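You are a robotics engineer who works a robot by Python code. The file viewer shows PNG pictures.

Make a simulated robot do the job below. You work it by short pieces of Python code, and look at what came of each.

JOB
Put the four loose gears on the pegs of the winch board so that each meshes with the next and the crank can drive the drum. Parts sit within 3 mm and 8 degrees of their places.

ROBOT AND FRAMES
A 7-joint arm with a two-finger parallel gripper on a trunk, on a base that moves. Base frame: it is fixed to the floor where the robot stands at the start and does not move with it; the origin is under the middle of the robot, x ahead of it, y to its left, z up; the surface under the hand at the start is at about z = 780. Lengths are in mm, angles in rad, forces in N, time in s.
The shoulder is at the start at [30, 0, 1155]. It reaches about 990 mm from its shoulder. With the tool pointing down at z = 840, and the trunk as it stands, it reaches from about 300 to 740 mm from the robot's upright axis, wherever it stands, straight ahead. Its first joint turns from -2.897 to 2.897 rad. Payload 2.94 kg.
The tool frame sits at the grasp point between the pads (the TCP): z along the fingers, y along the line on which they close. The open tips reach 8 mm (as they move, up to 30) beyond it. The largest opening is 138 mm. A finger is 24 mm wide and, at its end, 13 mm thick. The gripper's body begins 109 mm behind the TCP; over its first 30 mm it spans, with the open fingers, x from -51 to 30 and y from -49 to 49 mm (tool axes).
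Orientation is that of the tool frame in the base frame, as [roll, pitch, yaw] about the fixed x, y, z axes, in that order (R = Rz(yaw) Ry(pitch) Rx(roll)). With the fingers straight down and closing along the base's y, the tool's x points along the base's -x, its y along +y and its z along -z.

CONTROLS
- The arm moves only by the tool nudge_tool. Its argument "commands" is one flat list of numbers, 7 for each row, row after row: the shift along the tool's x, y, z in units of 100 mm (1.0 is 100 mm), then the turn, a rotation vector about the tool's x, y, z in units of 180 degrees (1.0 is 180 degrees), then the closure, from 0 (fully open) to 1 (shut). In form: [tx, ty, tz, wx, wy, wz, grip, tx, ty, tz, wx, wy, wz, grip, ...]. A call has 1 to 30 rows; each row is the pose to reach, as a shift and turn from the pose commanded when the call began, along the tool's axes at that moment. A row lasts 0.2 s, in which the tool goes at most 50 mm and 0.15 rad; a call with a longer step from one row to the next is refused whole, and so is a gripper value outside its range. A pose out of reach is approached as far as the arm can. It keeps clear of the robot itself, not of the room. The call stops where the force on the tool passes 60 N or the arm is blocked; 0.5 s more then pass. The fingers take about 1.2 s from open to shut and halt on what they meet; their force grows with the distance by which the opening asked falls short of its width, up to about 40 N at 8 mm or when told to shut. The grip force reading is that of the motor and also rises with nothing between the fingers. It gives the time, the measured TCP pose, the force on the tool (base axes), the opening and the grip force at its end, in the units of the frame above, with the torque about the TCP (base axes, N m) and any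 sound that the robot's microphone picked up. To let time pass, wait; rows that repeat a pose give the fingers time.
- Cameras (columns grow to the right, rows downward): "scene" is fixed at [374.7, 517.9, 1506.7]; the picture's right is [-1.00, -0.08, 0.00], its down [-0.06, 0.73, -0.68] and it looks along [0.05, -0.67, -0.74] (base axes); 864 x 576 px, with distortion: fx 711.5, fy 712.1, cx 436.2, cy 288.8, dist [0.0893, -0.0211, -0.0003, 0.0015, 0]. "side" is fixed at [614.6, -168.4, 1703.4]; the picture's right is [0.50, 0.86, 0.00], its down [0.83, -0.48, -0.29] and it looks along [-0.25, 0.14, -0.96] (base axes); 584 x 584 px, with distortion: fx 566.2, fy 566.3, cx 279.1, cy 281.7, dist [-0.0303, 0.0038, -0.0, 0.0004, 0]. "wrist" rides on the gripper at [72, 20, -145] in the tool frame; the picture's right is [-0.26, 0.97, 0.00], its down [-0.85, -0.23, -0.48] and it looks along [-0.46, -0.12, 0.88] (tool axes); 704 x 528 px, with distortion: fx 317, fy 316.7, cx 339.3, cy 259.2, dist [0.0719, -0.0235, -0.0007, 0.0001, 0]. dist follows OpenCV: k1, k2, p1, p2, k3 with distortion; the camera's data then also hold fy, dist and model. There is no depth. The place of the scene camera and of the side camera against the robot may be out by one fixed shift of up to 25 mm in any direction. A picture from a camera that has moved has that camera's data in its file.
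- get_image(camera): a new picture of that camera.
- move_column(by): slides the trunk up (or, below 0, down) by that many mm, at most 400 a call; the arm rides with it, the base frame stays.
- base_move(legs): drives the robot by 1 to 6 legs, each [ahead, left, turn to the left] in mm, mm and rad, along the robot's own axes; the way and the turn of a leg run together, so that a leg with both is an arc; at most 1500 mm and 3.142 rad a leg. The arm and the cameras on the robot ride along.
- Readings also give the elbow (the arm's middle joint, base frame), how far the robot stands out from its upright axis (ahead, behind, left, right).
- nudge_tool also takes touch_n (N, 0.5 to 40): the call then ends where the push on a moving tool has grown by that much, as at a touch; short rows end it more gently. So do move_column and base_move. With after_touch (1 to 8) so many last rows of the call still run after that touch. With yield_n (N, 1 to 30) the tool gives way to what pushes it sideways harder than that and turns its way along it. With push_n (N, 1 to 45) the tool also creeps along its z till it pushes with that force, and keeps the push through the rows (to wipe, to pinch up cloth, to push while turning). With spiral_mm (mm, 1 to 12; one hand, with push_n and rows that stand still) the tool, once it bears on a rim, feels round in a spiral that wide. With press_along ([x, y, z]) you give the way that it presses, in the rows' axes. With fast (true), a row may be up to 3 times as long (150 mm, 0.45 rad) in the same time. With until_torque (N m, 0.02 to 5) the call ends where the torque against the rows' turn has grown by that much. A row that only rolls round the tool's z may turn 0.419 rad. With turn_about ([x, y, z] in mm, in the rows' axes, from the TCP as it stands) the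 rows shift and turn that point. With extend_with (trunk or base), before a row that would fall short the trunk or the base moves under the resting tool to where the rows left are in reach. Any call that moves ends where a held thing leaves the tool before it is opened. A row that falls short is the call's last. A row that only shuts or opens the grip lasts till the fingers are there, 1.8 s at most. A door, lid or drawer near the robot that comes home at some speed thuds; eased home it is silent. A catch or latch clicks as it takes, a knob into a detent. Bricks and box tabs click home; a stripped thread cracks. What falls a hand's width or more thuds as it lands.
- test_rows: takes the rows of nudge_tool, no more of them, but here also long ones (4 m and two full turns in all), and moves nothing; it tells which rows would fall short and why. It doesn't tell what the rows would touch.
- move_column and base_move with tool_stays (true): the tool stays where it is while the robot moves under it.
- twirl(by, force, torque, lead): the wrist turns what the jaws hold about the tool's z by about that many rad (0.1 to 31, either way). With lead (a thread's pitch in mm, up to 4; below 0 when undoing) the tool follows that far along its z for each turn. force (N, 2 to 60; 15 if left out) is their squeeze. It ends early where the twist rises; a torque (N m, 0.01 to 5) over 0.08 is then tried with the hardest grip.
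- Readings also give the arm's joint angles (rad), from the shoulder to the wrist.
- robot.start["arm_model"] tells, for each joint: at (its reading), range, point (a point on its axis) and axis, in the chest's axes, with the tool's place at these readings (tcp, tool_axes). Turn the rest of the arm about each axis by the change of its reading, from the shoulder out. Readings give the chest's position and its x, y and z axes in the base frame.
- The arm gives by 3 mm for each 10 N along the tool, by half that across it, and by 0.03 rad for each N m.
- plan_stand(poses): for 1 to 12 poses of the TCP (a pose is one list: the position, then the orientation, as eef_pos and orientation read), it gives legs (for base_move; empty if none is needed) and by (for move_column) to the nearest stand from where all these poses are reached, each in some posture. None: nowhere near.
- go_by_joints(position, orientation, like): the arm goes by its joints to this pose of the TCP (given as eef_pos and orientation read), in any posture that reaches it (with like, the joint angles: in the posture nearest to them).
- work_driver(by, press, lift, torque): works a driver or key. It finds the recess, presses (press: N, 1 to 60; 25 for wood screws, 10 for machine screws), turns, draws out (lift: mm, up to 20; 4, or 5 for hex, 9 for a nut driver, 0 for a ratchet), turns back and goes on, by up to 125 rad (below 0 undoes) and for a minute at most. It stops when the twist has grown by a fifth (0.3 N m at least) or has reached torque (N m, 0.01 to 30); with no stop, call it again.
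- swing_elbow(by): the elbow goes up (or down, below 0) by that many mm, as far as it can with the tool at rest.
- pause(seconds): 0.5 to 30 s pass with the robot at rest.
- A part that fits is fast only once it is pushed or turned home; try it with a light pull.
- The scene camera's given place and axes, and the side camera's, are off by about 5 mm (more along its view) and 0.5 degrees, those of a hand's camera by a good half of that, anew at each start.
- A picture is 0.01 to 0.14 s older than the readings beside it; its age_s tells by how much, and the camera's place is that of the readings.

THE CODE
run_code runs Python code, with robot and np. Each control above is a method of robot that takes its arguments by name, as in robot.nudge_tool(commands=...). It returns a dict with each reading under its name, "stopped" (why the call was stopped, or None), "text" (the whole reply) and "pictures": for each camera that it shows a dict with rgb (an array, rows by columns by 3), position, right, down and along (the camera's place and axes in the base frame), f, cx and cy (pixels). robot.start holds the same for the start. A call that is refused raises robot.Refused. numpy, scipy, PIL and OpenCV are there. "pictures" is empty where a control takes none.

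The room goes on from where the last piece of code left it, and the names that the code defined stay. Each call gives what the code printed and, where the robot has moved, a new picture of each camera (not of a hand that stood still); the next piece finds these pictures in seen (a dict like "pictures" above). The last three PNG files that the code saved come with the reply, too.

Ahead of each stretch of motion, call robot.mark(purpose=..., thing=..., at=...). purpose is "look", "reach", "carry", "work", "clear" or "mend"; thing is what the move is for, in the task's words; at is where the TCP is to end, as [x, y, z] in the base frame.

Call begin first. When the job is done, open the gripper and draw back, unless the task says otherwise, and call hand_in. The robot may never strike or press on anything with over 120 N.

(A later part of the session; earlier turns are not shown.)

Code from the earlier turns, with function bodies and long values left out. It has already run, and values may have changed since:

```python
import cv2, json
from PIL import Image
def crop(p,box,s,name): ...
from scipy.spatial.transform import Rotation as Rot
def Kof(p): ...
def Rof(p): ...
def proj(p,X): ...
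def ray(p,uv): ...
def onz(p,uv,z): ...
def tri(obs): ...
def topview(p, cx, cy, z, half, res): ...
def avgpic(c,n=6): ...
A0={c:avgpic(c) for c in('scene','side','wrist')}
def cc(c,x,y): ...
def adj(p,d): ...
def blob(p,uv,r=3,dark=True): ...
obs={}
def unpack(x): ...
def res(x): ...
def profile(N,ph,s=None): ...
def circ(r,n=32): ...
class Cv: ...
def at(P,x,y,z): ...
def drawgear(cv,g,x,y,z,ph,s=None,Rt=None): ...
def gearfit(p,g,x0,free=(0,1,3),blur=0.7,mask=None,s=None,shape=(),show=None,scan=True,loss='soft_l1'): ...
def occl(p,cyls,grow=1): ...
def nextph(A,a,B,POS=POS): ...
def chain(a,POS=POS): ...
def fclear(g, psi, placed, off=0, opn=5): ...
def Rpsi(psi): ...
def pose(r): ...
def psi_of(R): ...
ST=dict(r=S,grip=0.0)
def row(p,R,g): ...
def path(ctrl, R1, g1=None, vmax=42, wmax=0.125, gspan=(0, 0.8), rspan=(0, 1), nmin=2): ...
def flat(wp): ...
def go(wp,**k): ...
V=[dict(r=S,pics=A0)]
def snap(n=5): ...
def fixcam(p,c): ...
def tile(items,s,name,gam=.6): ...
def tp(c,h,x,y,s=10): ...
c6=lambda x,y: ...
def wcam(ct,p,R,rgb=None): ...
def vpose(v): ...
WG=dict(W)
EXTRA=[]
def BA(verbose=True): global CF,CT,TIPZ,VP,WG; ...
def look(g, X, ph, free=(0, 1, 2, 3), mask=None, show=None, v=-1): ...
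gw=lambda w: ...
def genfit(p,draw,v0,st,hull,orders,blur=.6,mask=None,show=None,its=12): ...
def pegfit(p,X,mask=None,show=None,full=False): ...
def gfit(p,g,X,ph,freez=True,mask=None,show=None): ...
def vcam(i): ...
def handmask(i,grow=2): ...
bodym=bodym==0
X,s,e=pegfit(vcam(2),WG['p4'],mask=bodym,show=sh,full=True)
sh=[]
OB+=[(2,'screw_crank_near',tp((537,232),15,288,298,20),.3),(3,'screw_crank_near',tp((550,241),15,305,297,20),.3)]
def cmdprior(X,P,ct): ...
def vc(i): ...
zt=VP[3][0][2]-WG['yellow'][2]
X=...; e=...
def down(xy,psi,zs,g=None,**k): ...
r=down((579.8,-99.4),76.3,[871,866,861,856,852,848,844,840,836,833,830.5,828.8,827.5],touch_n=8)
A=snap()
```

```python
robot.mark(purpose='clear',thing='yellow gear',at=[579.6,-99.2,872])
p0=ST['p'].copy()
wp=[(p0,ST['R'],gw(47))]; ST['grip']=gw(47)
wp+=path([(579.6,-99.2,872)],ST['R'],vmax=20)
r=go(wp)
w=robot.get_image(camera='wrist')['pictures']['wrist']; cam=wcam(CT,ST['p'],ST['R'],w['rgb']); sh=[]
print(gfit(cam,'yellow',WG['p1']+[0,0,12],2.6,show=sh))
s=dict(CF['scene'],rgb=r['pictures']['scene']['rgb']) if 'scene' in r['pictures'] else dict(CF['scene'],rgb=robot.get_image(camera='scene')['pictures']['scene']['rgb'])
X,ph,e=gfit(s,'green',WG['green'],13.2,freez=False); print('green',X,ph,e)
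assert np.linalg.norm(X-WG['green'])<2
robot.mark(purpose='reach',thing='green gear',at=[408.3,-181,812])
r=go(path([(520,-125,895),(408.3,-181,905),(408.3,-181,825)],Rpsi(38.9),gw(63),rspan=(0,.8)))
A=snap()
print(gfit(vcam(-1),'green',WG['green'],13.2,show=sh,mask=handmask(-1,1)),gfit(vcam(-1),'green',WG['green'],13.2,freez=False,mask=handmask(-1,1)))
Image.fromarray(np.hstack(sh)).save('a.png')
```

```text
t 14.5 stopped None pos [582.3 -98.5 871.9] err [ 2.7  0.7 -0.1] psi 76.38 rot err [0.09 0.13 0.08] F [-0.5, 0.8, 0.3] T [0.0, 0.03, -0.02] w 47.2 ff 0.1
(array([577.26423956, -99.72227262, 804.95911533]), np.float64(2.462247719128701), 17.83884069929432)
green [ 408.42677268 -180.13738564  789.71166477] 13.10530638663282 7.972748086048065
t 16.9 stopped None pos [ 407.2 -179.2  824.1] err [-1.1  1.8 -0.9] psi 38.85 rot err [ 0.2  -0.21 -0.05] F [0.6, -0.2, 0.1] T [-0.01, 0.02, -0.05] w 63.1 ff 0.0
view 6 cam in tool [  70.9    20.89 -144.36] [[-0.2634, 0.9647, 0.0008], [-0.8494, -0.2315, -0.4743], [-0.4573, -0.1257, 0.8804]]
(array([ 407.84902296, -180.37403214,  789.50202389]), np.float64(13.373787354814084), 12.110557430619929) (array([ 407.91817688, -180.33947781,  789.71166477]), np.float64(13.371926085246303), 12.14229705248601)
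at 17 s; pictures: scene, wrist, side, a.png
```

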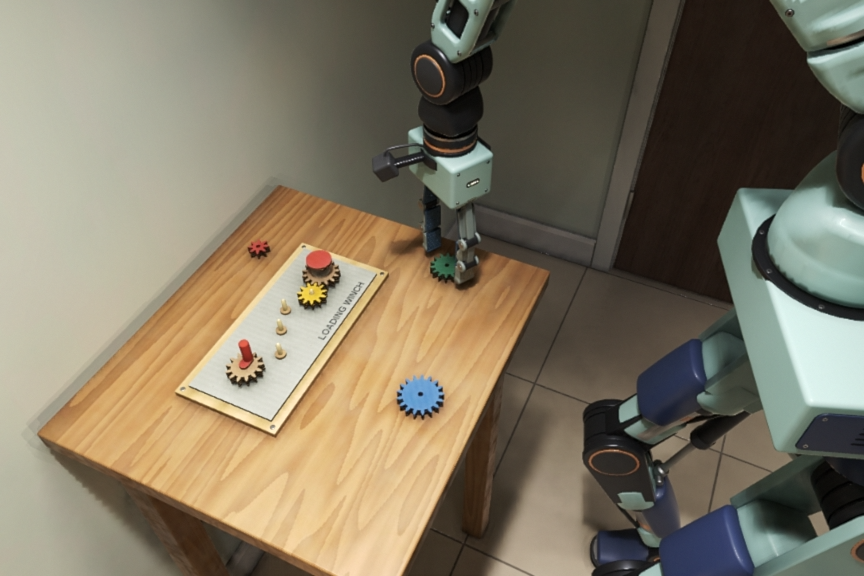

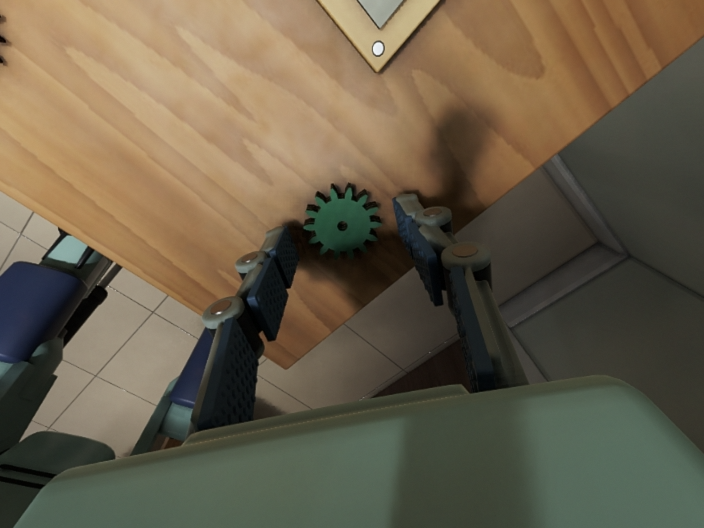

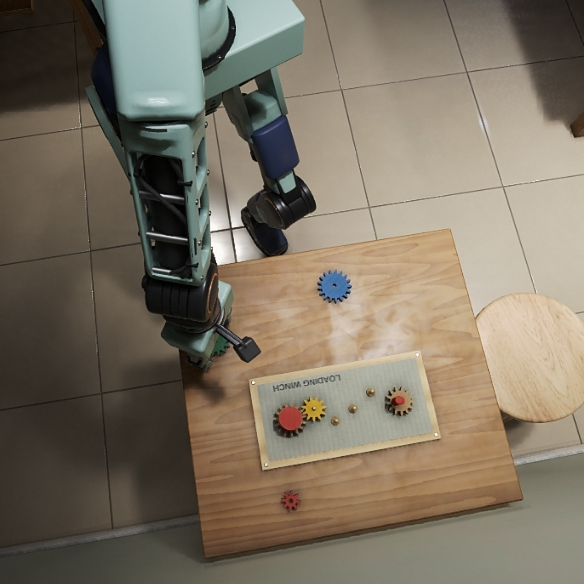

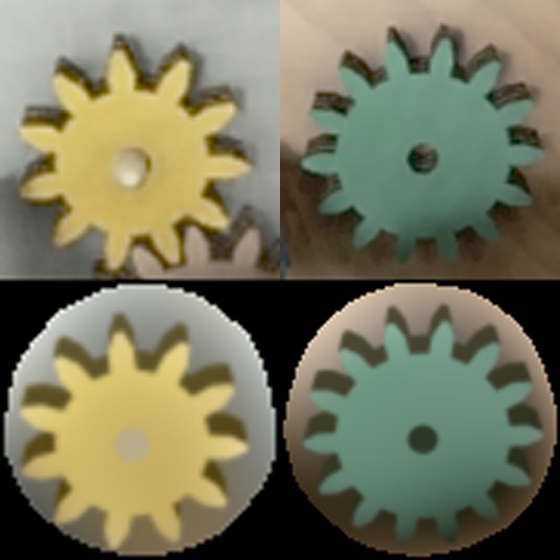

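```python
wp=path([(407.9,-180.35,818),(407.9,-180.35,811.7)],Rpsi(39.1),gw(57),vmax=8)
wp+=[(wp[-1][0],wp[-1][1],gw(40))]
r=go(wp)
A=snap(); sh=[]
for fz in(True,False):
    X,ph,e=gfit(vcam(-1),'green',WG['green'],13.3,freez=fz,show=sh,mask=handmask(-1,1)); print(X.round(2),round(ph,2),'in tool',(ST['R'].T@(X-ST['p'])).round(2))
s=dict(CF['scene'],rgb=A['scene']['rgb']); d=dict(CF['side'],rgb=A['side']['rgb'])
for c in(s,d):
    print('yellow',gfit(c,'yellow',WG['p1']+[0,0,12],2.6,freez=False,show=sh))
Image.fromarray(np.hstack(sh)).save('a.png')
crop(A['scene'],(270,235,360,325),10,'b.png')
```

```text
t 18.8 stopped None pos [ 407.8 -179.1  810.5] err [-0.1  1.2 -1.2] psi 39.42 rot err [ 0.1  -0.07  0.32] F [0.2, 0.6, -0.3] T [0.01, 0.03, 0.0] w 47.4 ff 23.9
view 7 cam in tool [  70.11   20.8  -146.27] [[-0.2649, 0.9643, 0.0016], [-0.8491, -0.2325, -0.4742], [-0.4569, -0.1269, 0.8804]]
[ 407.87 -179.94  789.  ] 13.06 in tool [ 0.24 -0.34 22.7 ]
[ 408.12 -179.82  789.71] 13.12 in tool [ 0.5  -0.27 21.99]
yellow (array([579.97780964, -99.03171782, 806.59617281]), np.float64(2.5682205996996097), 20.385522933362243)
yellow (array([580.01292379, -99.1295073 , 806.59617281]), np.float64(2.098509746799922), 16.773750798420785)
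at 19 s; pictures: scene, wrist, side, a.png, b.png
```

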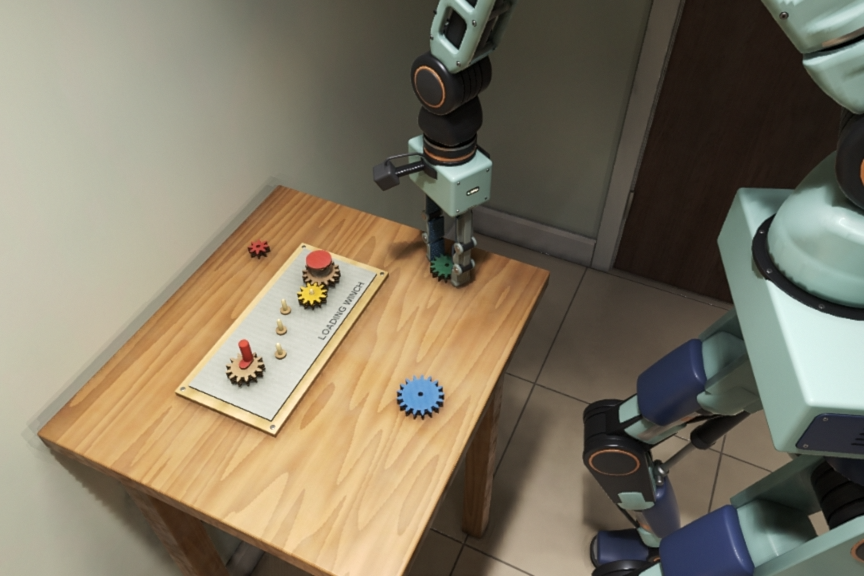

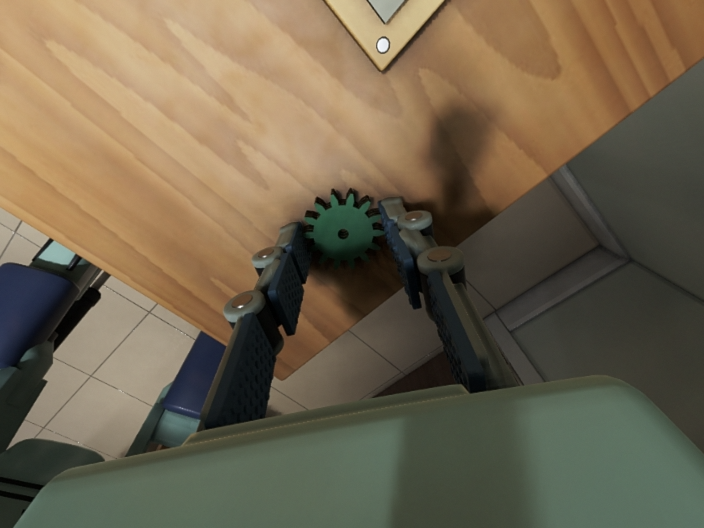

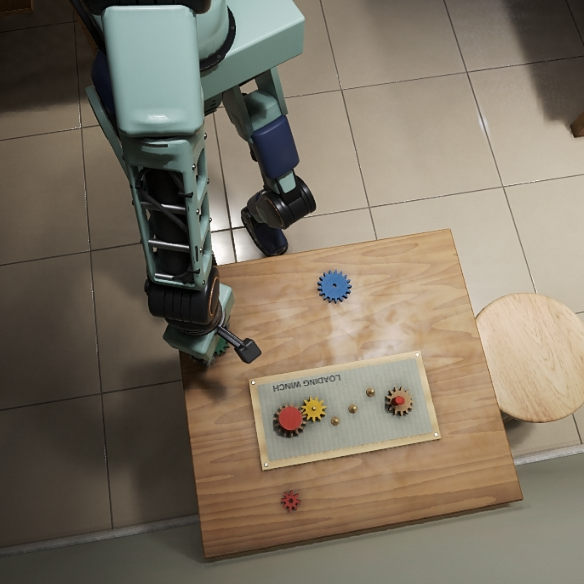

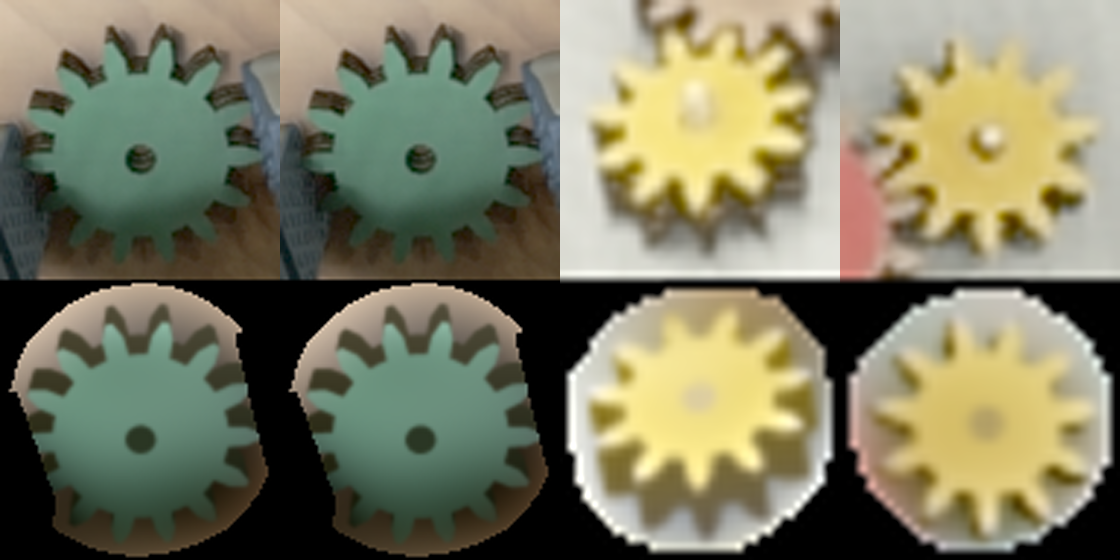

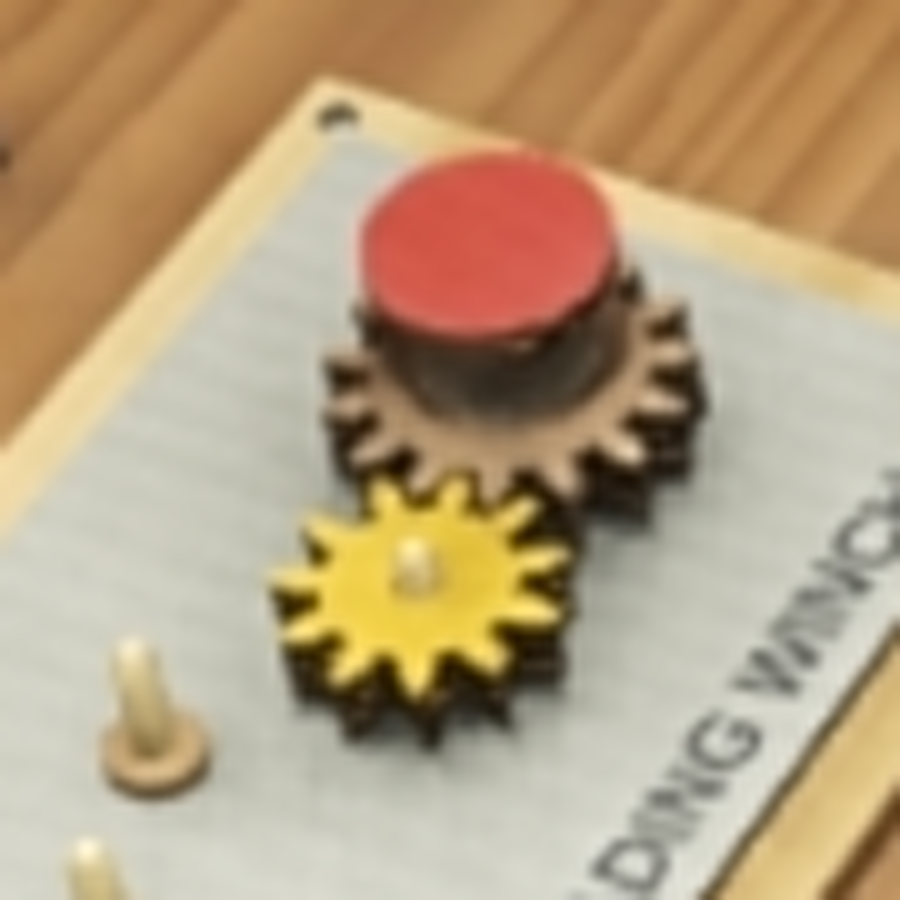

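```python
robot.mark(purpose='carry',thing='green gear',at=[612,-79.8,828])
wp=path([(407.9,-180.3,900),(520,-115,925),(612,-79.8,925),(612,-79.8,858)],Rpsi(41.8))
print(np.array([w[0] for w in wp]).round(0).tolist())
r=go(wp)
A=snap(); sh=[]
def chroma(p):
    f=p['rgb'].astype(float)+8; c=f/f.sum(2,keepdims=True)
    return dict(p,rgb=np.clip((c-1/3)*900+128,1,255)**2/255)
cam=vcam(-1); mk=handmask(-1,1)
for fz in(True,False):
    XG,ph,e=gfit(cam,'green',ST['p']-[0,0,22.2],15.9,freez=fz,show=sh if fz else None,mask=mk); print(XG.round(2),round(ph,2),'in tool',(ST['R'].T@(XG-ST['p'])).round(2))
for n in('p3','p4'):
    for c in(cam,chroma(cam)):
        X,_,e=pegfit(c,WG[n],mask=mk,show=sh); print(n,(X-WG[n]).round(2))
Image.fromarray(np.hstack(sh)).save('a.png')
crop(A['wrist'],(170,20,480,340),4,'b.png')
```

```text
[[408.0, -180.0, 820.0], [414.0, -177.0, 843.0], [436.0, -165.0, 873.0], [466.0, -149.0, 893.0], [500.0, -131.0, 905.0], [535.0, -114.0, 910.0], [571.0, -97.0, 906.0], [603.0, -84.0, 887.0], [611.0, -80.0, 866.0], [612.0, -80.0, 858.0]]
t 21.2 stopped None pos [613.  -78.9 858. ] err [1.  0.9 0. ] psi 41.71 rot err [-0.1   0.06 -0.09] F [-0.5, -0.5, -0.4] T [-0.04, -0.03, 0.02] w 47.4 ff 23.8
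view 8 cam in tool [  71.54   18.84 -145.23] [[-0.2633, 0.9647, 0.0007], [-0.8483, -0.2312, -0.4765], [-0.4595, -0.1261, 0.8792]]
[611.21 -79.79 832.96] 16.0 in tool [-0.58 -0.53 25.04]
[612.22 -79.3  835.8 ] 16.08 in tool [ 0.5  -0.22 22.2 ]
p3 [-0.43 -0.25  0.  ]
p3 [-1.33  0.07  0.  ]
p4 [-0.81 -0.69  0.  ]
p4 [-1.3  -0.17  0.  ]
at 21 s; pictures: scene, wrist, side, a.png, b.png
```

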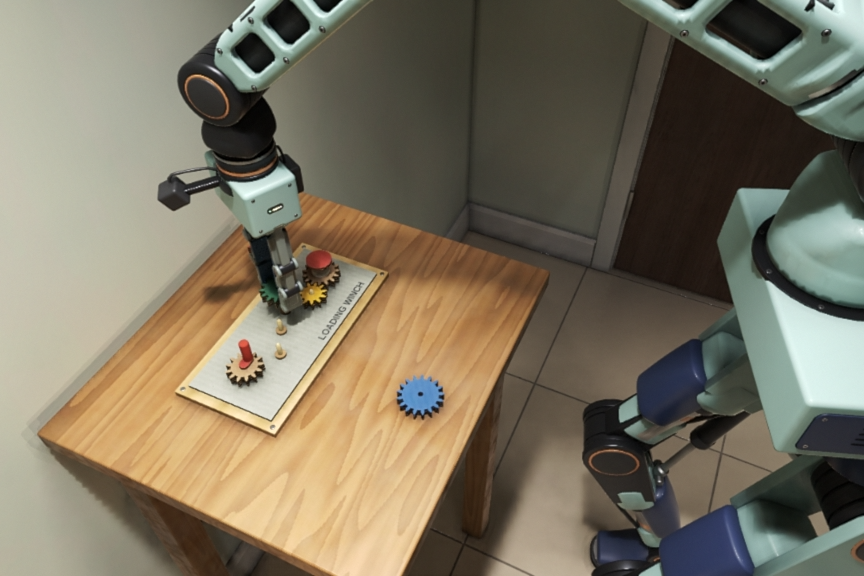

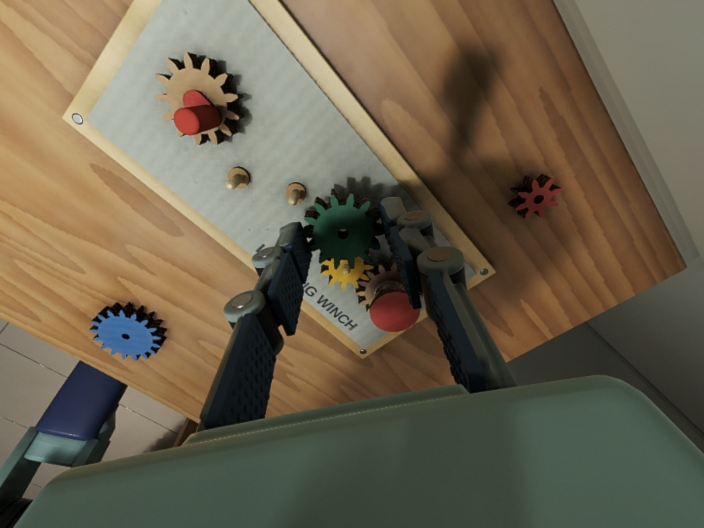

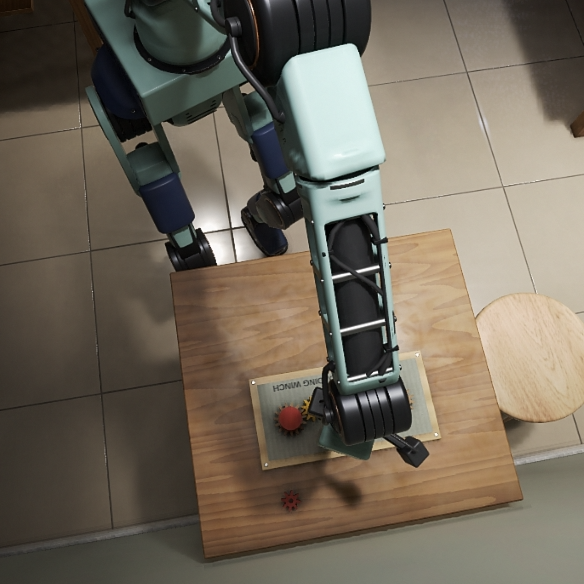

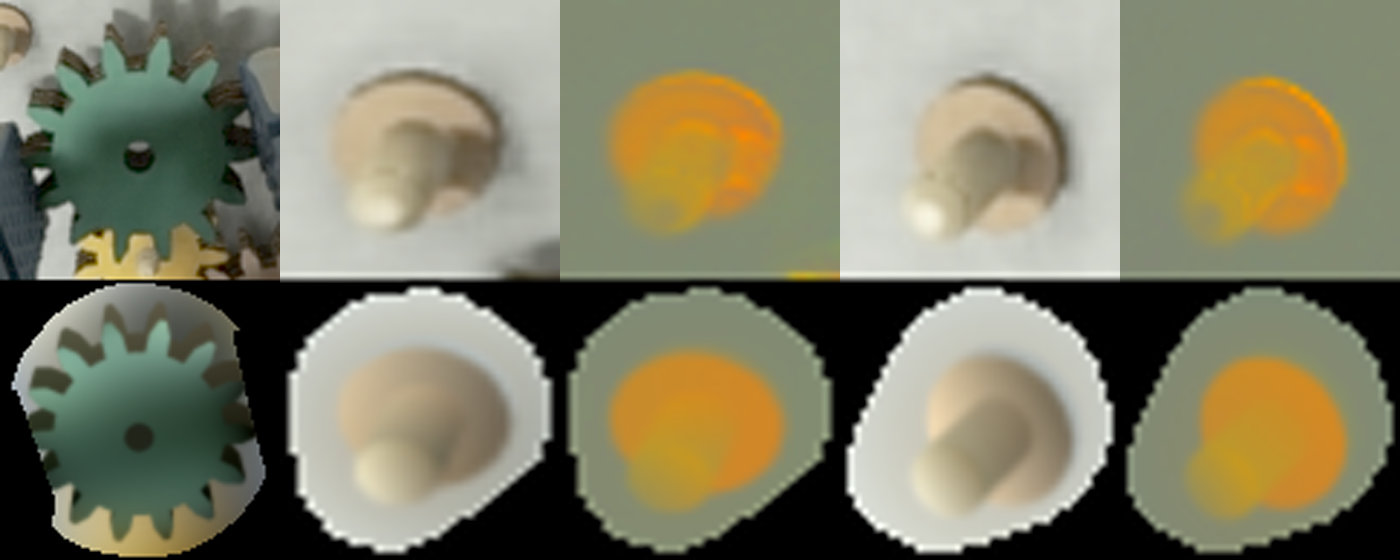

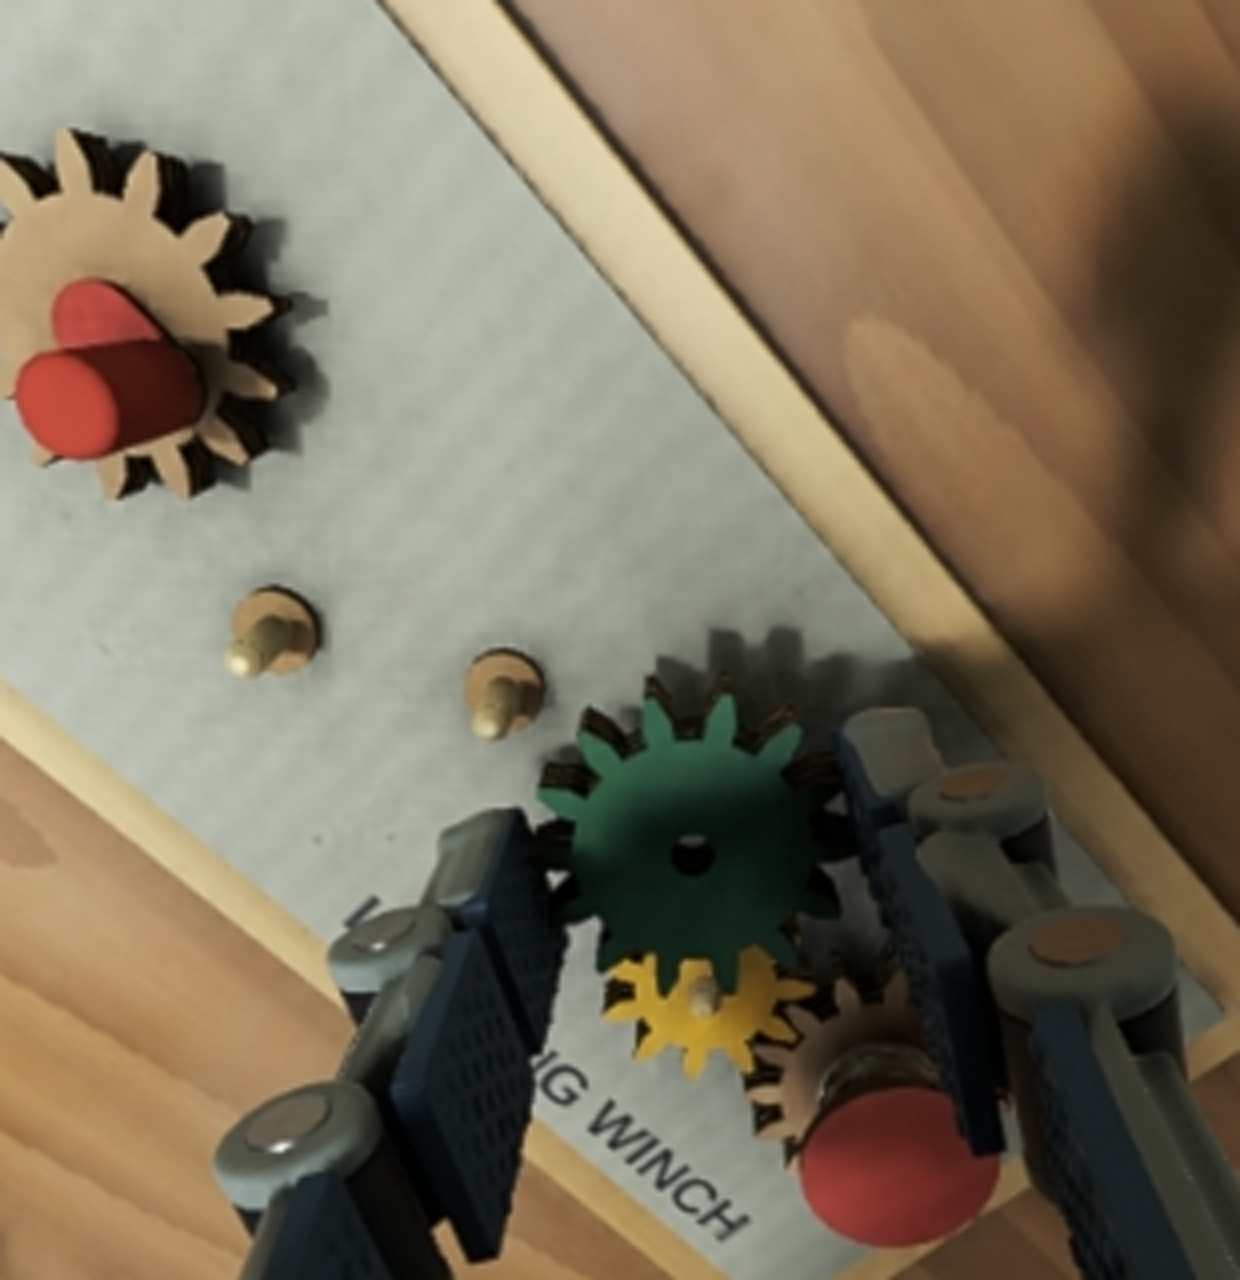

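```python
def setob(c,n,uv,s): OB[:]=[o for o in OB if o[:2]!=(c,n)]+[(c,n,np.array(uv),s)]
def anycam(c):
    if c in('scene','side'): return dict(CF[c],rgb=A0[c]['rgb'])
    return wcam(CT,*(VP[c] if c<len(VP) else V[c]['cmd']),V[c]['pics']['wrist']['rgb'])
for c,ns in(('scene','2 3 4'),('side','1 2 3 4'),(0,'1 2 3 4'),(2,'4'),(3,'4'),(4,'2 3 4'),(5,'2 3 4'),(8,'3 4')):
    cam=anycam(c)
    for n in ['p'+k for k in ns.split()]:
        X,_,e=pegfit(chroma(cam),WG[n],mask=None if c in('scene','side') else bodym); print(c,n,(X-WG[n]).round(2),end=' | '); setob(c,n,proj(cam,X),.2)
    print()
for i,g,ph in((8,'red',9.3),(8,'blue',16.4),(5,'red',9.3),(6,'green',13.2)):
    cam=anycam(i); X,ph,e=gfit(cam,g,WG[g],ph,freez=False,mask=handmask(i)); print(i,g,(X-WG[g]).round(2),round(ph,2)); setob(i,g,proj(cam,X),.25)
def screw(cam,X):
    mm=np.linalg.norm(X-cam['position'])/cam['f']
    v,e=genfit(chroma(cam),lambda cv,v:cv.poly(at(circ(v[2]),v[0],v[1],X[2]),1),[X[0],X[1],3.2],[.3*mm]*3,at(circ(5.5),*X),[1,0]); return np.r_[v[:2],X[2]],v[2]
for i,n in((8,'screw_crank_near'),(8,'screw_drum_far'),(8,'screw_drum_near'),(6,'screw_drum_near'),(7,'screw_drum_near'),(2,'screw_crank_near'),(3,'screw_crank_near')):
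    cam=anycam(i); X,rr=screw(cam,WG[n]); print(i,n,(X-WG[n]).round(2),round(rr,2)); setob(i,n,proj(cam,X),.3)
BA()
for i in range(2,len(V)): print(i,(VP[i][0]-V[i]['cmd'][0]).round(2),np.degrees(Rot.from_matrix(VP[i][1]@V[i]['cmd'][1].T).as_rotvec()).round(2))
zt=VP[7][0][2]-WG['green'][2]; print('gear top below tcp',zt)
X,ph,e=gfit(vc(8),'green',VP[8][0]-[0,0,zt],16,freez=False,mask=handmask(8,1)); print(X.round(2),ph,'to peg',(WG['p2']-X).round(2))
zt4=VP[3][0][2]-WG['yellow'][2]
X,ph,e=gfit(vc(4),'yellow',VP[4][0]-[0,0,zt4],2.5,freez=False,mask=handmask(4,1)); print('yellow, then',(WG['p1']-X).round(2))
X,ph,e=gfit(vc(5),'yellow',VP[5][0]-[0,0,zt4],2.5,freez=False,mask=handmask(5,1)); print('yellow, seated',(WG['p1']-X).round(2))
```

```text
scene p2 [ 0.09 -0.51  0.  ] | scene p3 [-0.01 -0.23  0.  ] | scene p4 [ 0.01 -0.03  0.  ] | 
side p1 [0.32 0.84 0.  ] | side p2 [-0.33  0.09  0.  ] | side p3 [-0.83  0.55  0.  ] | side p4 [-0.52  1.08  0.  ] | 
0 p1 [0.43 0.18 0.  ] | 0 p2 [0.17 0.15 0.  ] | 0 p3 [0.27 0.42 0.  ] | 0 p4 [0.11 0.77 0.  ] | 
2 p4 [ 0.29 -0.52  0.  ] | 
3 p4 [ 0.26 -0.57  0.  ] | 
4 p2 [-0.2   0.35  0.  ] | 4 p3 [-0.36  0.72  0.  ] | 4 p4 [-0.34  0.6   0.  ] | 
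5 p2 [-0.17 -0.21  0.  ] | 5 p3 [-0.19 -0.21  0.  ] | 5 p4 [-0.15 -0.45  0.  ] | 
8 p3 [-1.33  0.07  0.  ] | 8 p4 [-1.3  -0.17  0.  ] | 
8 red [-1.14 -0.28  0.  ] 9.47
8 blue [-1.39 -0.93  0.  ] 16.66
5 red [-0.45 -0.57  0.  ] 9.25
6 green [-0.44 -0.3   0.  ] 13.37
8 screw_crank_near [-1.78 -0.9   0.  ] 2.53
8 screw_drum_far [-0.43  0.35  0.  ] 2.21
8 screw_drum_near [0.63 0.67 0.  ] 1.72
6 screw_drum_near [ 0.17 -0.04  0.  ] 2.67
7 screw_drum_near [0.1  0.28 0.  ] 2.65
2 screw_crank_near [-0.28  0.23  0.  ] 2.46
3 screw_crank_near [-0.11  0.1   0.  ] 2.44
cost 44.86942519816853 cam in tool [  72.81   17.6  -147.19] [0.03 0.09 0.01] finger [11.86  0.24  8.27 29.12]
view corr [[-0.09  0.72 -0.46  0.03  0.01  0.01]
 [-0.06  0.33 -0.19 -0.02  0.04  0.04]
 [ 0.04 -0.65  0.23 -0.    0.02 -0.01]
 [-0.18 -0.42 -0.15 -0.03  0.04  0.04]
 [-0.74 -0.45 -0.15 -0.01 -0.01 -0.06]
 [ 0.24  0.21 -0.34  0.02  0.01 -0.02]
 [ 0.71 -0.1   0.84 -0.05  0.06  0.06]
 [ 0.29  0.12  0.38 -0.04  0.03 -0.06]
 [-0.13 -0.26  0.08 -0.   -0.05  0.04]]
blue [424.94  35.55 790.23]
cranktop [632.86  14.   839.24]
drumtop [ 574.57 -137.42  830.15]
green [ 408.14 -179.17  790.21]
p1 [579.33 -98.17 795.25]
p2 [611.56 -78.23 795.24]
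p3 [609.55 -44.94 795.25]
p4 [602.04  -8.01 795.21]
red [ 677.14 -195.97  790.2 ]
screw_crank_far [707.17  46.52 787.25]
screw_crank_near [589.15  90.51 787.26]
screw_drum_far [ 614.08 -202.3   787.24]
screw_drum_near [ 496.67 -158.33  787.22]
yellow [474.24 122.14 790.21]
yellow0 [468.55 179.94 790.21]
2 [ 0.31  0.78 -0.71] [ 0.07 -0.06 -0.07]
3 [-0.26  1.02 -0.24] [ 0.09 -0.03 -0.01]
4 [-0.39  1.13  0.39] [-0.02  0.04  0.06]
5 [-0.46  0.88  1.02] [0.01 0.2  0.07]
6 [-0.33  0.98 -0.44] [ 0.16 -0.19 -0.07]
7 [-0.13  0.53 -0.25] [ 0.1  -0.08  0.14]
8 [0.35 0.81 0.23] [-0.13  0.03 -0.12]
gear top below tcp 21.24757352706797
[612.97 -78.39 836.98] 15.895676271660331 to peg [ -1.41   0.16 -41.74]
yellow, then [ 2.00e-02  9.00e-02 -5.96e+01]
yellow, seated [ -0.04   0.62 -11.73]
at 21 s; pictures: none, as the robot has not moved
```

```python
r=down((610.8,-79.6),41.8,[855,851,847.5,844,840.5,837,833.5,830.5,828.5,827.0],touch_n=8)
A=snap(); V[-1]['contact']=True
crop(A['wrist'],(260,160,450,350),5,'a.png'); crop(A['scene'],(245,240,345,340),8,'b.png')
```

```text
t 23.5 stopped None pos [610.9 -77.7 828. ] err [0.1 1.9 1. ] psi 41.71 rot err [-0.03 -0.02 -0.09] F [-2.5, -0.1, 3.5] T [0.03, 0.04, 0.03] w 47.4 ff 24.0
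view 9 cam in tool [  69.89   22.06 -145.99] [[-0.2619, 0.9651, -0.0011], [-0.848, -0.2307, -0.4771], [-0.4607, -0.124, 0.8789]]
at 24 s; pictures: scene, wrist, side, a.png, b.png
```

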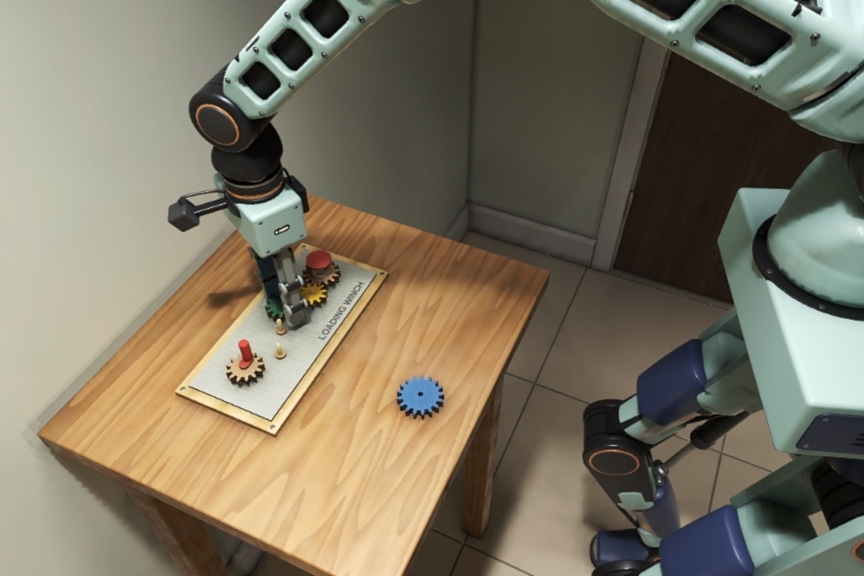

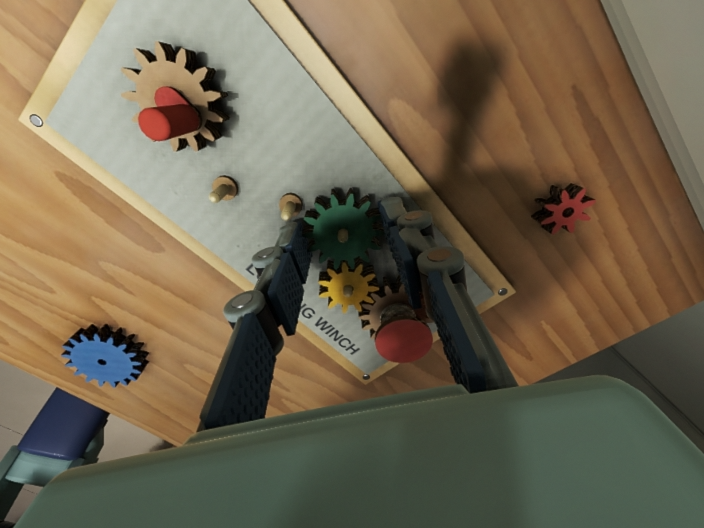

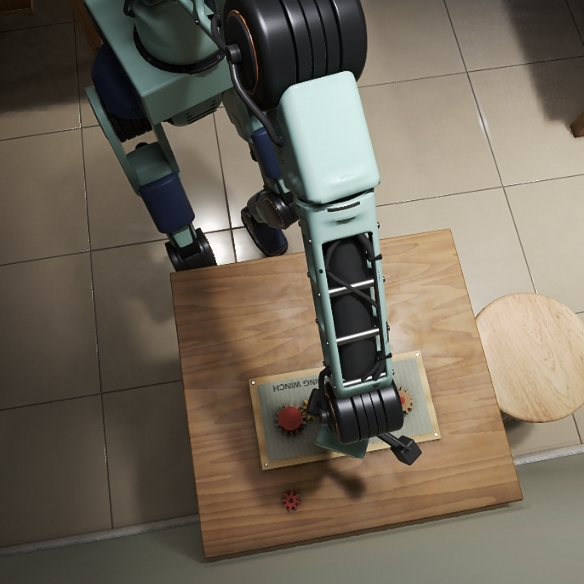

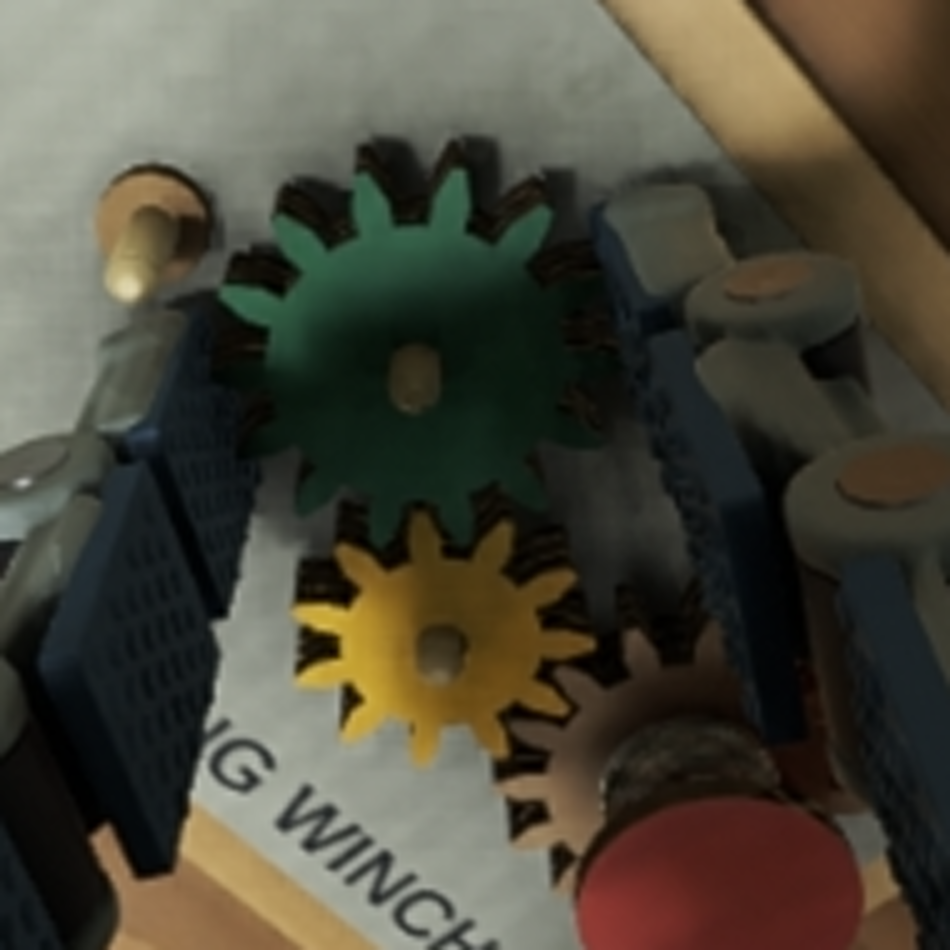

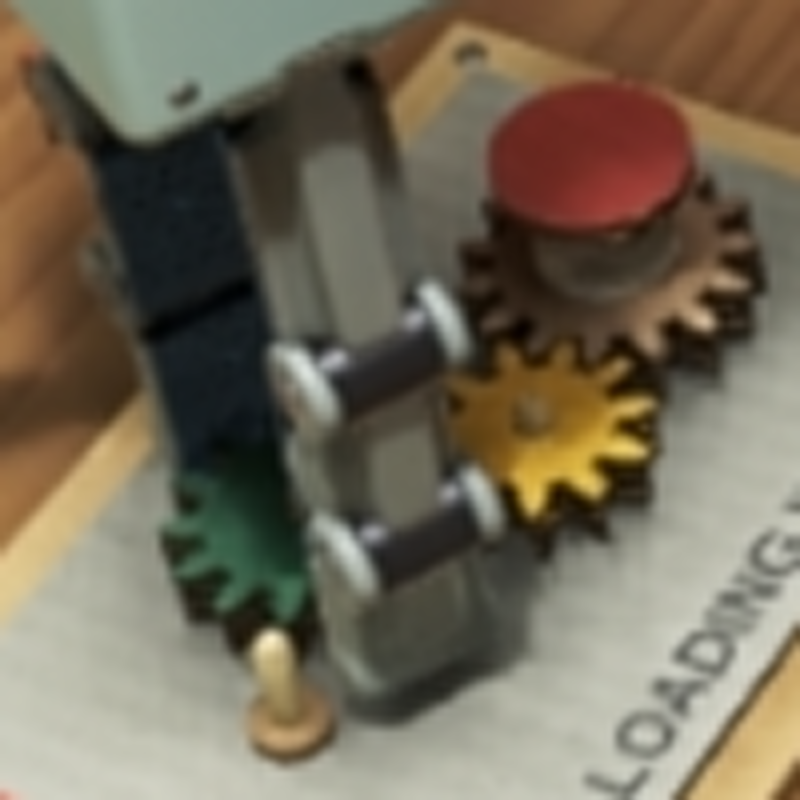

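```python
def vfix(i,c): return dict(CF[c],rgb=V[i]['pics'][c]['rgb'])
def overlay(cam,pts,box,s):
    x0,y0,x1,y1=box; im=cv2.resize(np.ascontiguousarray((255*(cam['rgb'][y0:y1,x0:x1]/255.)**.7).astype(np.uint8)),None,fx=s,fy=s,interpolation=cv2.INTER_CUBIC)
    for P,col in pts:
        U=((proj(cam,P)-[x0,y0]+.5)*s-.5); cv2.polylines(im,[np.round(U).astype(np.int32)],True,col,1,cv2.LINE_AA)
    return im
ims=[]
for i,c,box in((4,'side',(260,330,430,470)),(7,'side',(130,260,300,400)),(7,'scene',(350,50,520,190)),(9,'scene',(155,110,325,250))):
    p,R=VP[i] if i<len(VP) else V[i]['cmd']
    pts=[(at(circ(60),0,0,z)@R.T+p,col) for z,col in((-150,(255,0,0)),(-272,(255,255,0)))]
    ims.append(overlay(vfix(i,c),pts,box,4))
Image.fromarray(np.vstack([np.hstack(ims[:2]),np.hstack(ims[2:])])).save('a.png')
n=np.array([0.938,-0.346]); t=np.array([0.346,0.938])
def wl(d,z): return np.array([np.r_[n*d+t*s,z] for s in list(np.linspace(-900,900,60))+list(np.linspace(900,-900,60))])
Image.fromarray(overlay(vfix(7,'side'),[(wl(770,0),(255,0,0)),(wl(790,0),(0,255,0)),(wl(756,778),(0,0,255))],(0,420,584,584),2.5)).save('b.png')
Image.fromarray(overlay(anycam(8),[(wl(770,0),(255,0,0)),(wl(790,0),(0,255,0)),(wl(756,778),(0,0,255))],(500,0,704,330),3.5)).save('c.png')
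print(tri([(vfix(7,'scene'),np.array([275,177.])),(vfix(7,'side'),np.array([204,568.])),(anycam(8),np.array([699,258.]))]))
```

```text
code25:5: RuntimeWarning: invalid value encountered in cast
  U=((proj(cam,P)-[x0,y0]+.5)*s-.5); cv2.polylines(im,[np.round(U).astype(np.int32)],True,col,1,cv2.LINE_AA)
(array([ 693.70454526, -354.49192329,  778.04860049]), [array([-1.5,  3.4]), array([-1.3, -0.9]), array([7. , 3.8])])
at 24 s; pictures: a.png, b.png, c.png
```

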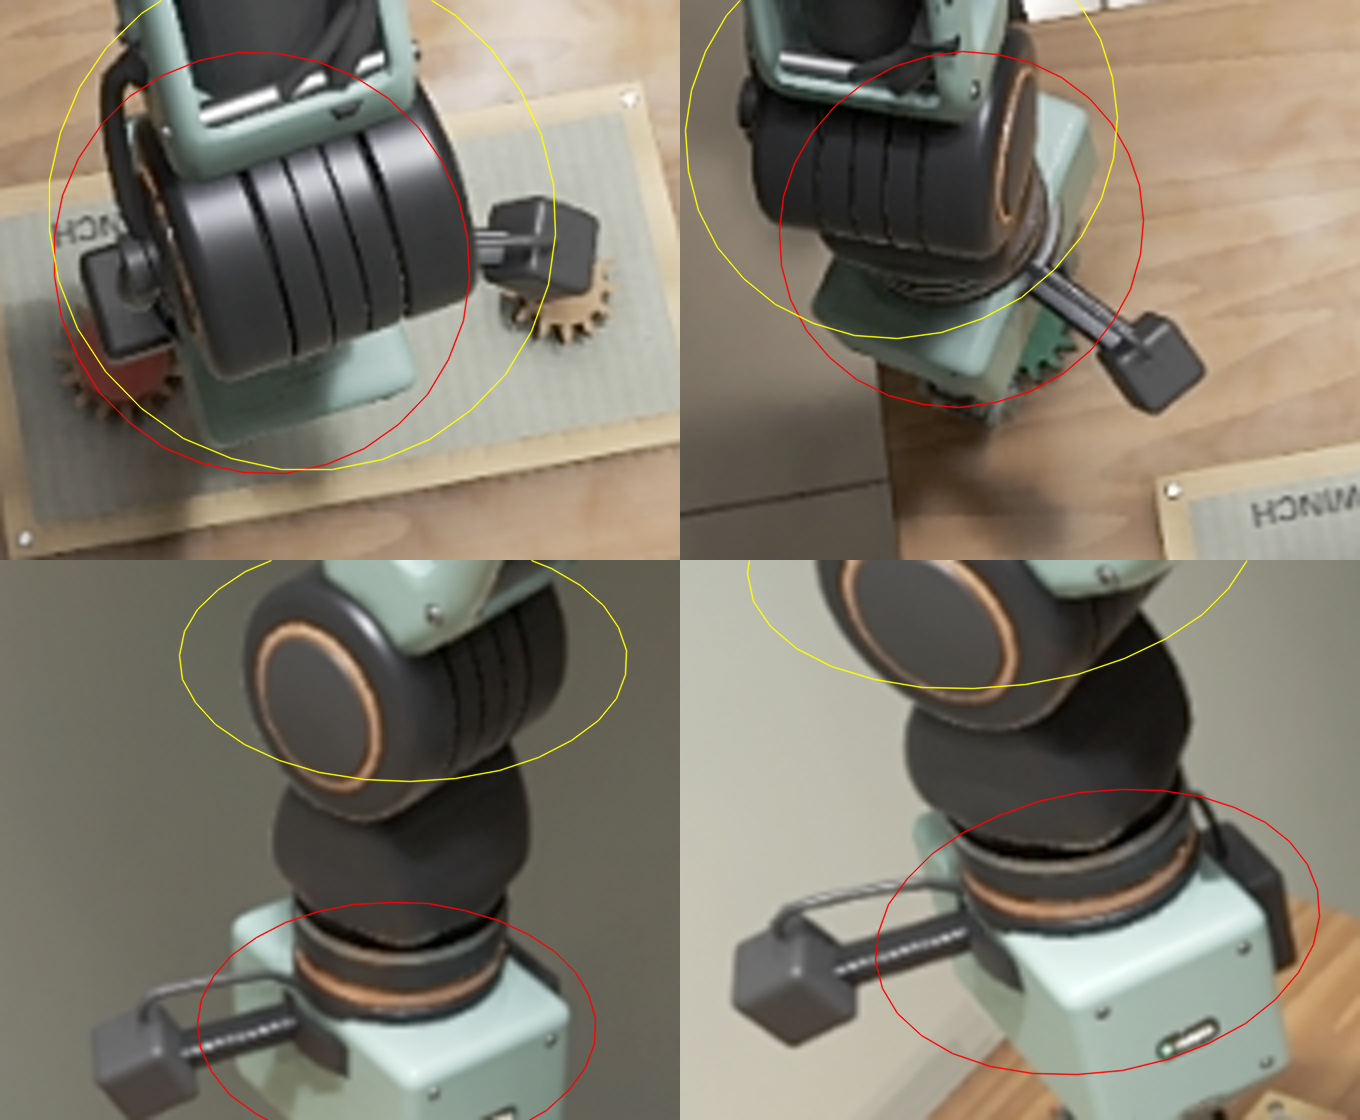

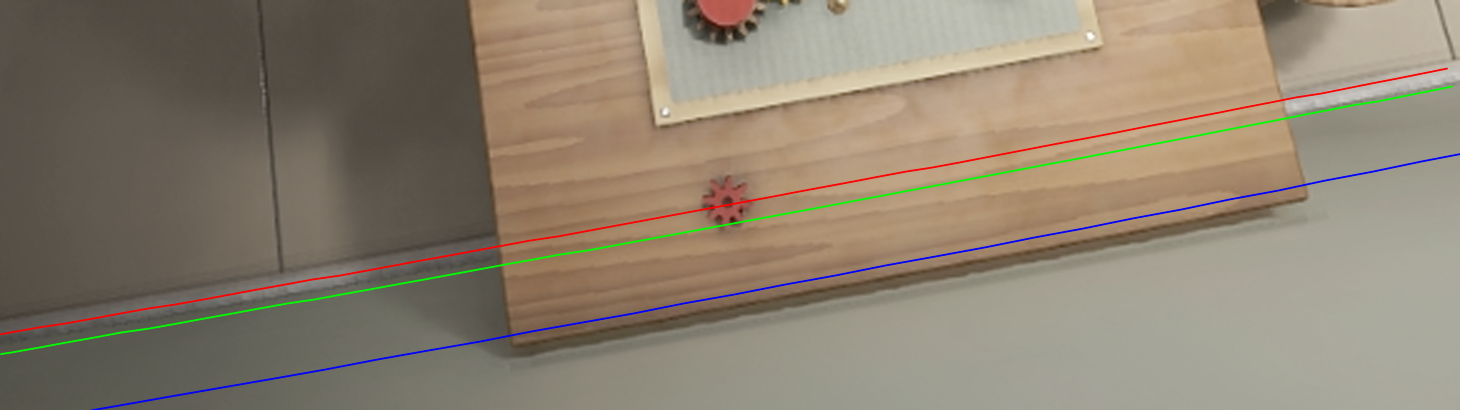

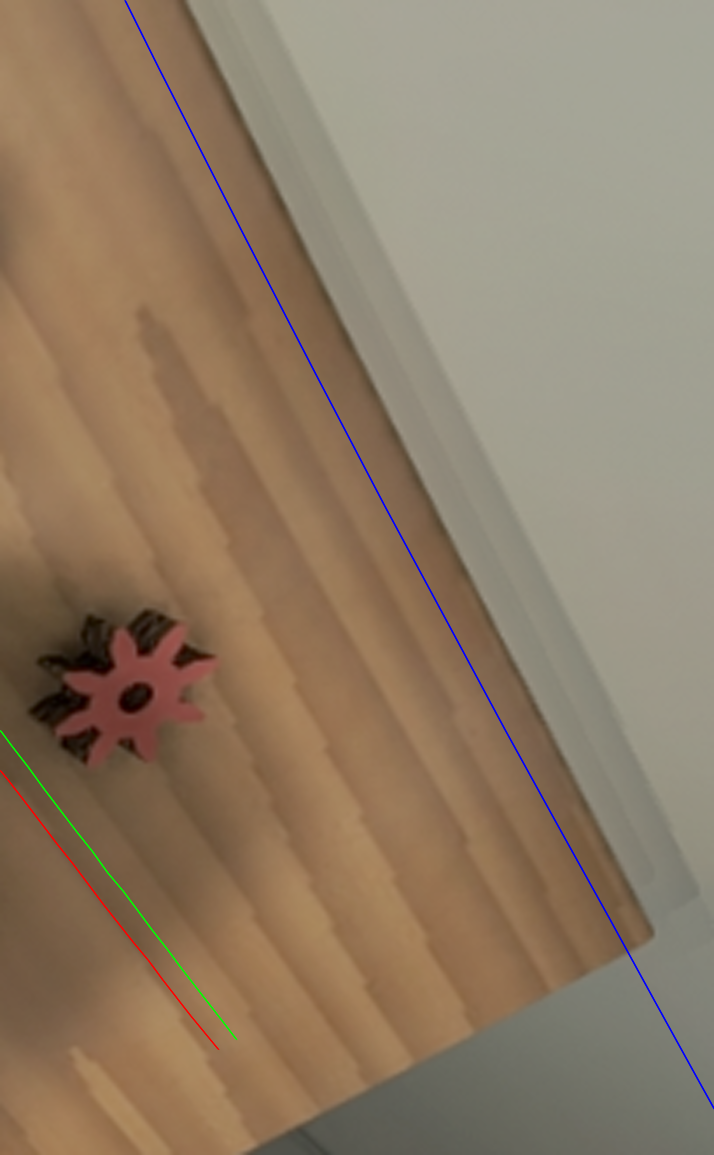

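```python
robot.mark(purpose='clear',thing='green gear',at=[610.3,-79.6,860])
p0=ST['p'].copy()
wp=[(p0,ST['R'],gw(55))]; ST['grip']=gw(55)
wp+=path([(610.3,-79.6,860)],ST['R'],vmax=16)
r=go(wp)
d=dict(CF['side'],rgb=robot.get_image(camera='side')['pictures']['side']['rgb'])
X,ph,e=gfit(d,'red',WG['red'],9.3,freez=False); print('red',X,ph,e)
assert np.linalg.norm(X-WG['red'])<2
ex=Rpsi(76.8)[:,0]; T=WG['red']+3*ex+[0.2,-0.9,0]; print(T)
robot.mark(purpose='reach',thing='red gear',at=[T[0],T[1],812])
wp=path([(630,-115,885),(T[0],T[1],895),(T[0],T[1],826)],Rpsi(76.8),gw(43),rspan=(0,.6),vmax=30)
print(robot.test_rows(commands=flat(wp))['text'])
r=go(wp); print(r['text'])
A=snap(); sh=[]
print(gfit(vcam(-1),'red',WG['red'],9.3,show=sh,mask=handmask(-1,1)),gfit(vcam(-1),'red',WG['red'],9.3,freez=False,show=sh,mask=handmask(-1,1)))
Image.fromarray(np.hstack(sh)).save('a.png')
```

```text
t 25.3 stopped None pos [610.1 -79.4 859.3] err [-0.2  0.2 -0.7] psi 41.71 rot err [-0.1   0.06 -0.09] F [0.0, 0.4, -0.1] T [0.0, 0.04, 0.0] w 54.8 ff 0.1
red [ 677.2401315  -195.87791755  790.19958505] 9.401015581011599 7.537979719874731
[ 678.02185715 -193.9452447   790.19958505]
every row is in reach
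t 28.0 stopped None pos [ 677.9 -193.3  825.2] err [-0.1  0.6 -0.8] psi 76.78 rot err [-0.1   0.06 -0.02] F [0.1, 0.2, 0.7] T [-0.04, 0.02, -0.01] w 42.8 ff 0.1
time: 28.0
eef_pos: [677.9, -193.3, 825.2]
orientation: [-3.141, 0.002, 1.34]
ft_force: [0.1, 0.2, 0.7]
ft_torque: [-0.04, 0.02, -0.01]
gripper_width: 42.8
finger_force: 0.1
joint angles: [0.262, 1.257, -0.072, 0.812, 0.075, 1.077, 1.484]
elbow: [371.9, -94.2, 1232.0]
joints allow a turn about the tool's z of: [1.745, -4.887]
trunk travel left (down, up): [-375.0, 79.0]
robot x, y, heading: [-5.3, -0.9, -0.002]
stands out: [736.0, 283.0, 283.0, 283.0]
chest position: [-1.3, -0.3, 1154.7]
chest axes: [[1.0, 0.0, 0.0001], [0.0, 1.0, 0.0], [-0.0001, 0.0, 1.0]]
view 10 cam in tool [  70.88   20.38 -144.45] [[-0.2619, 0.9651, 0.0002], [-0.8496, -0.2305, -0.4744], [-0.4578, -0.1244, 0.8803]]
(array([ 677.13181409, -197.34950667,  788.65201086]), np.float64(9.253190870155182), 12.235749220790543) (array([ 677.4138392 , -196.78654912,  790.19958505]), np.float64(9.183867547394993), 12.372536264529952)
at 28 s; pictures: scene, wrist, side, a.png
```

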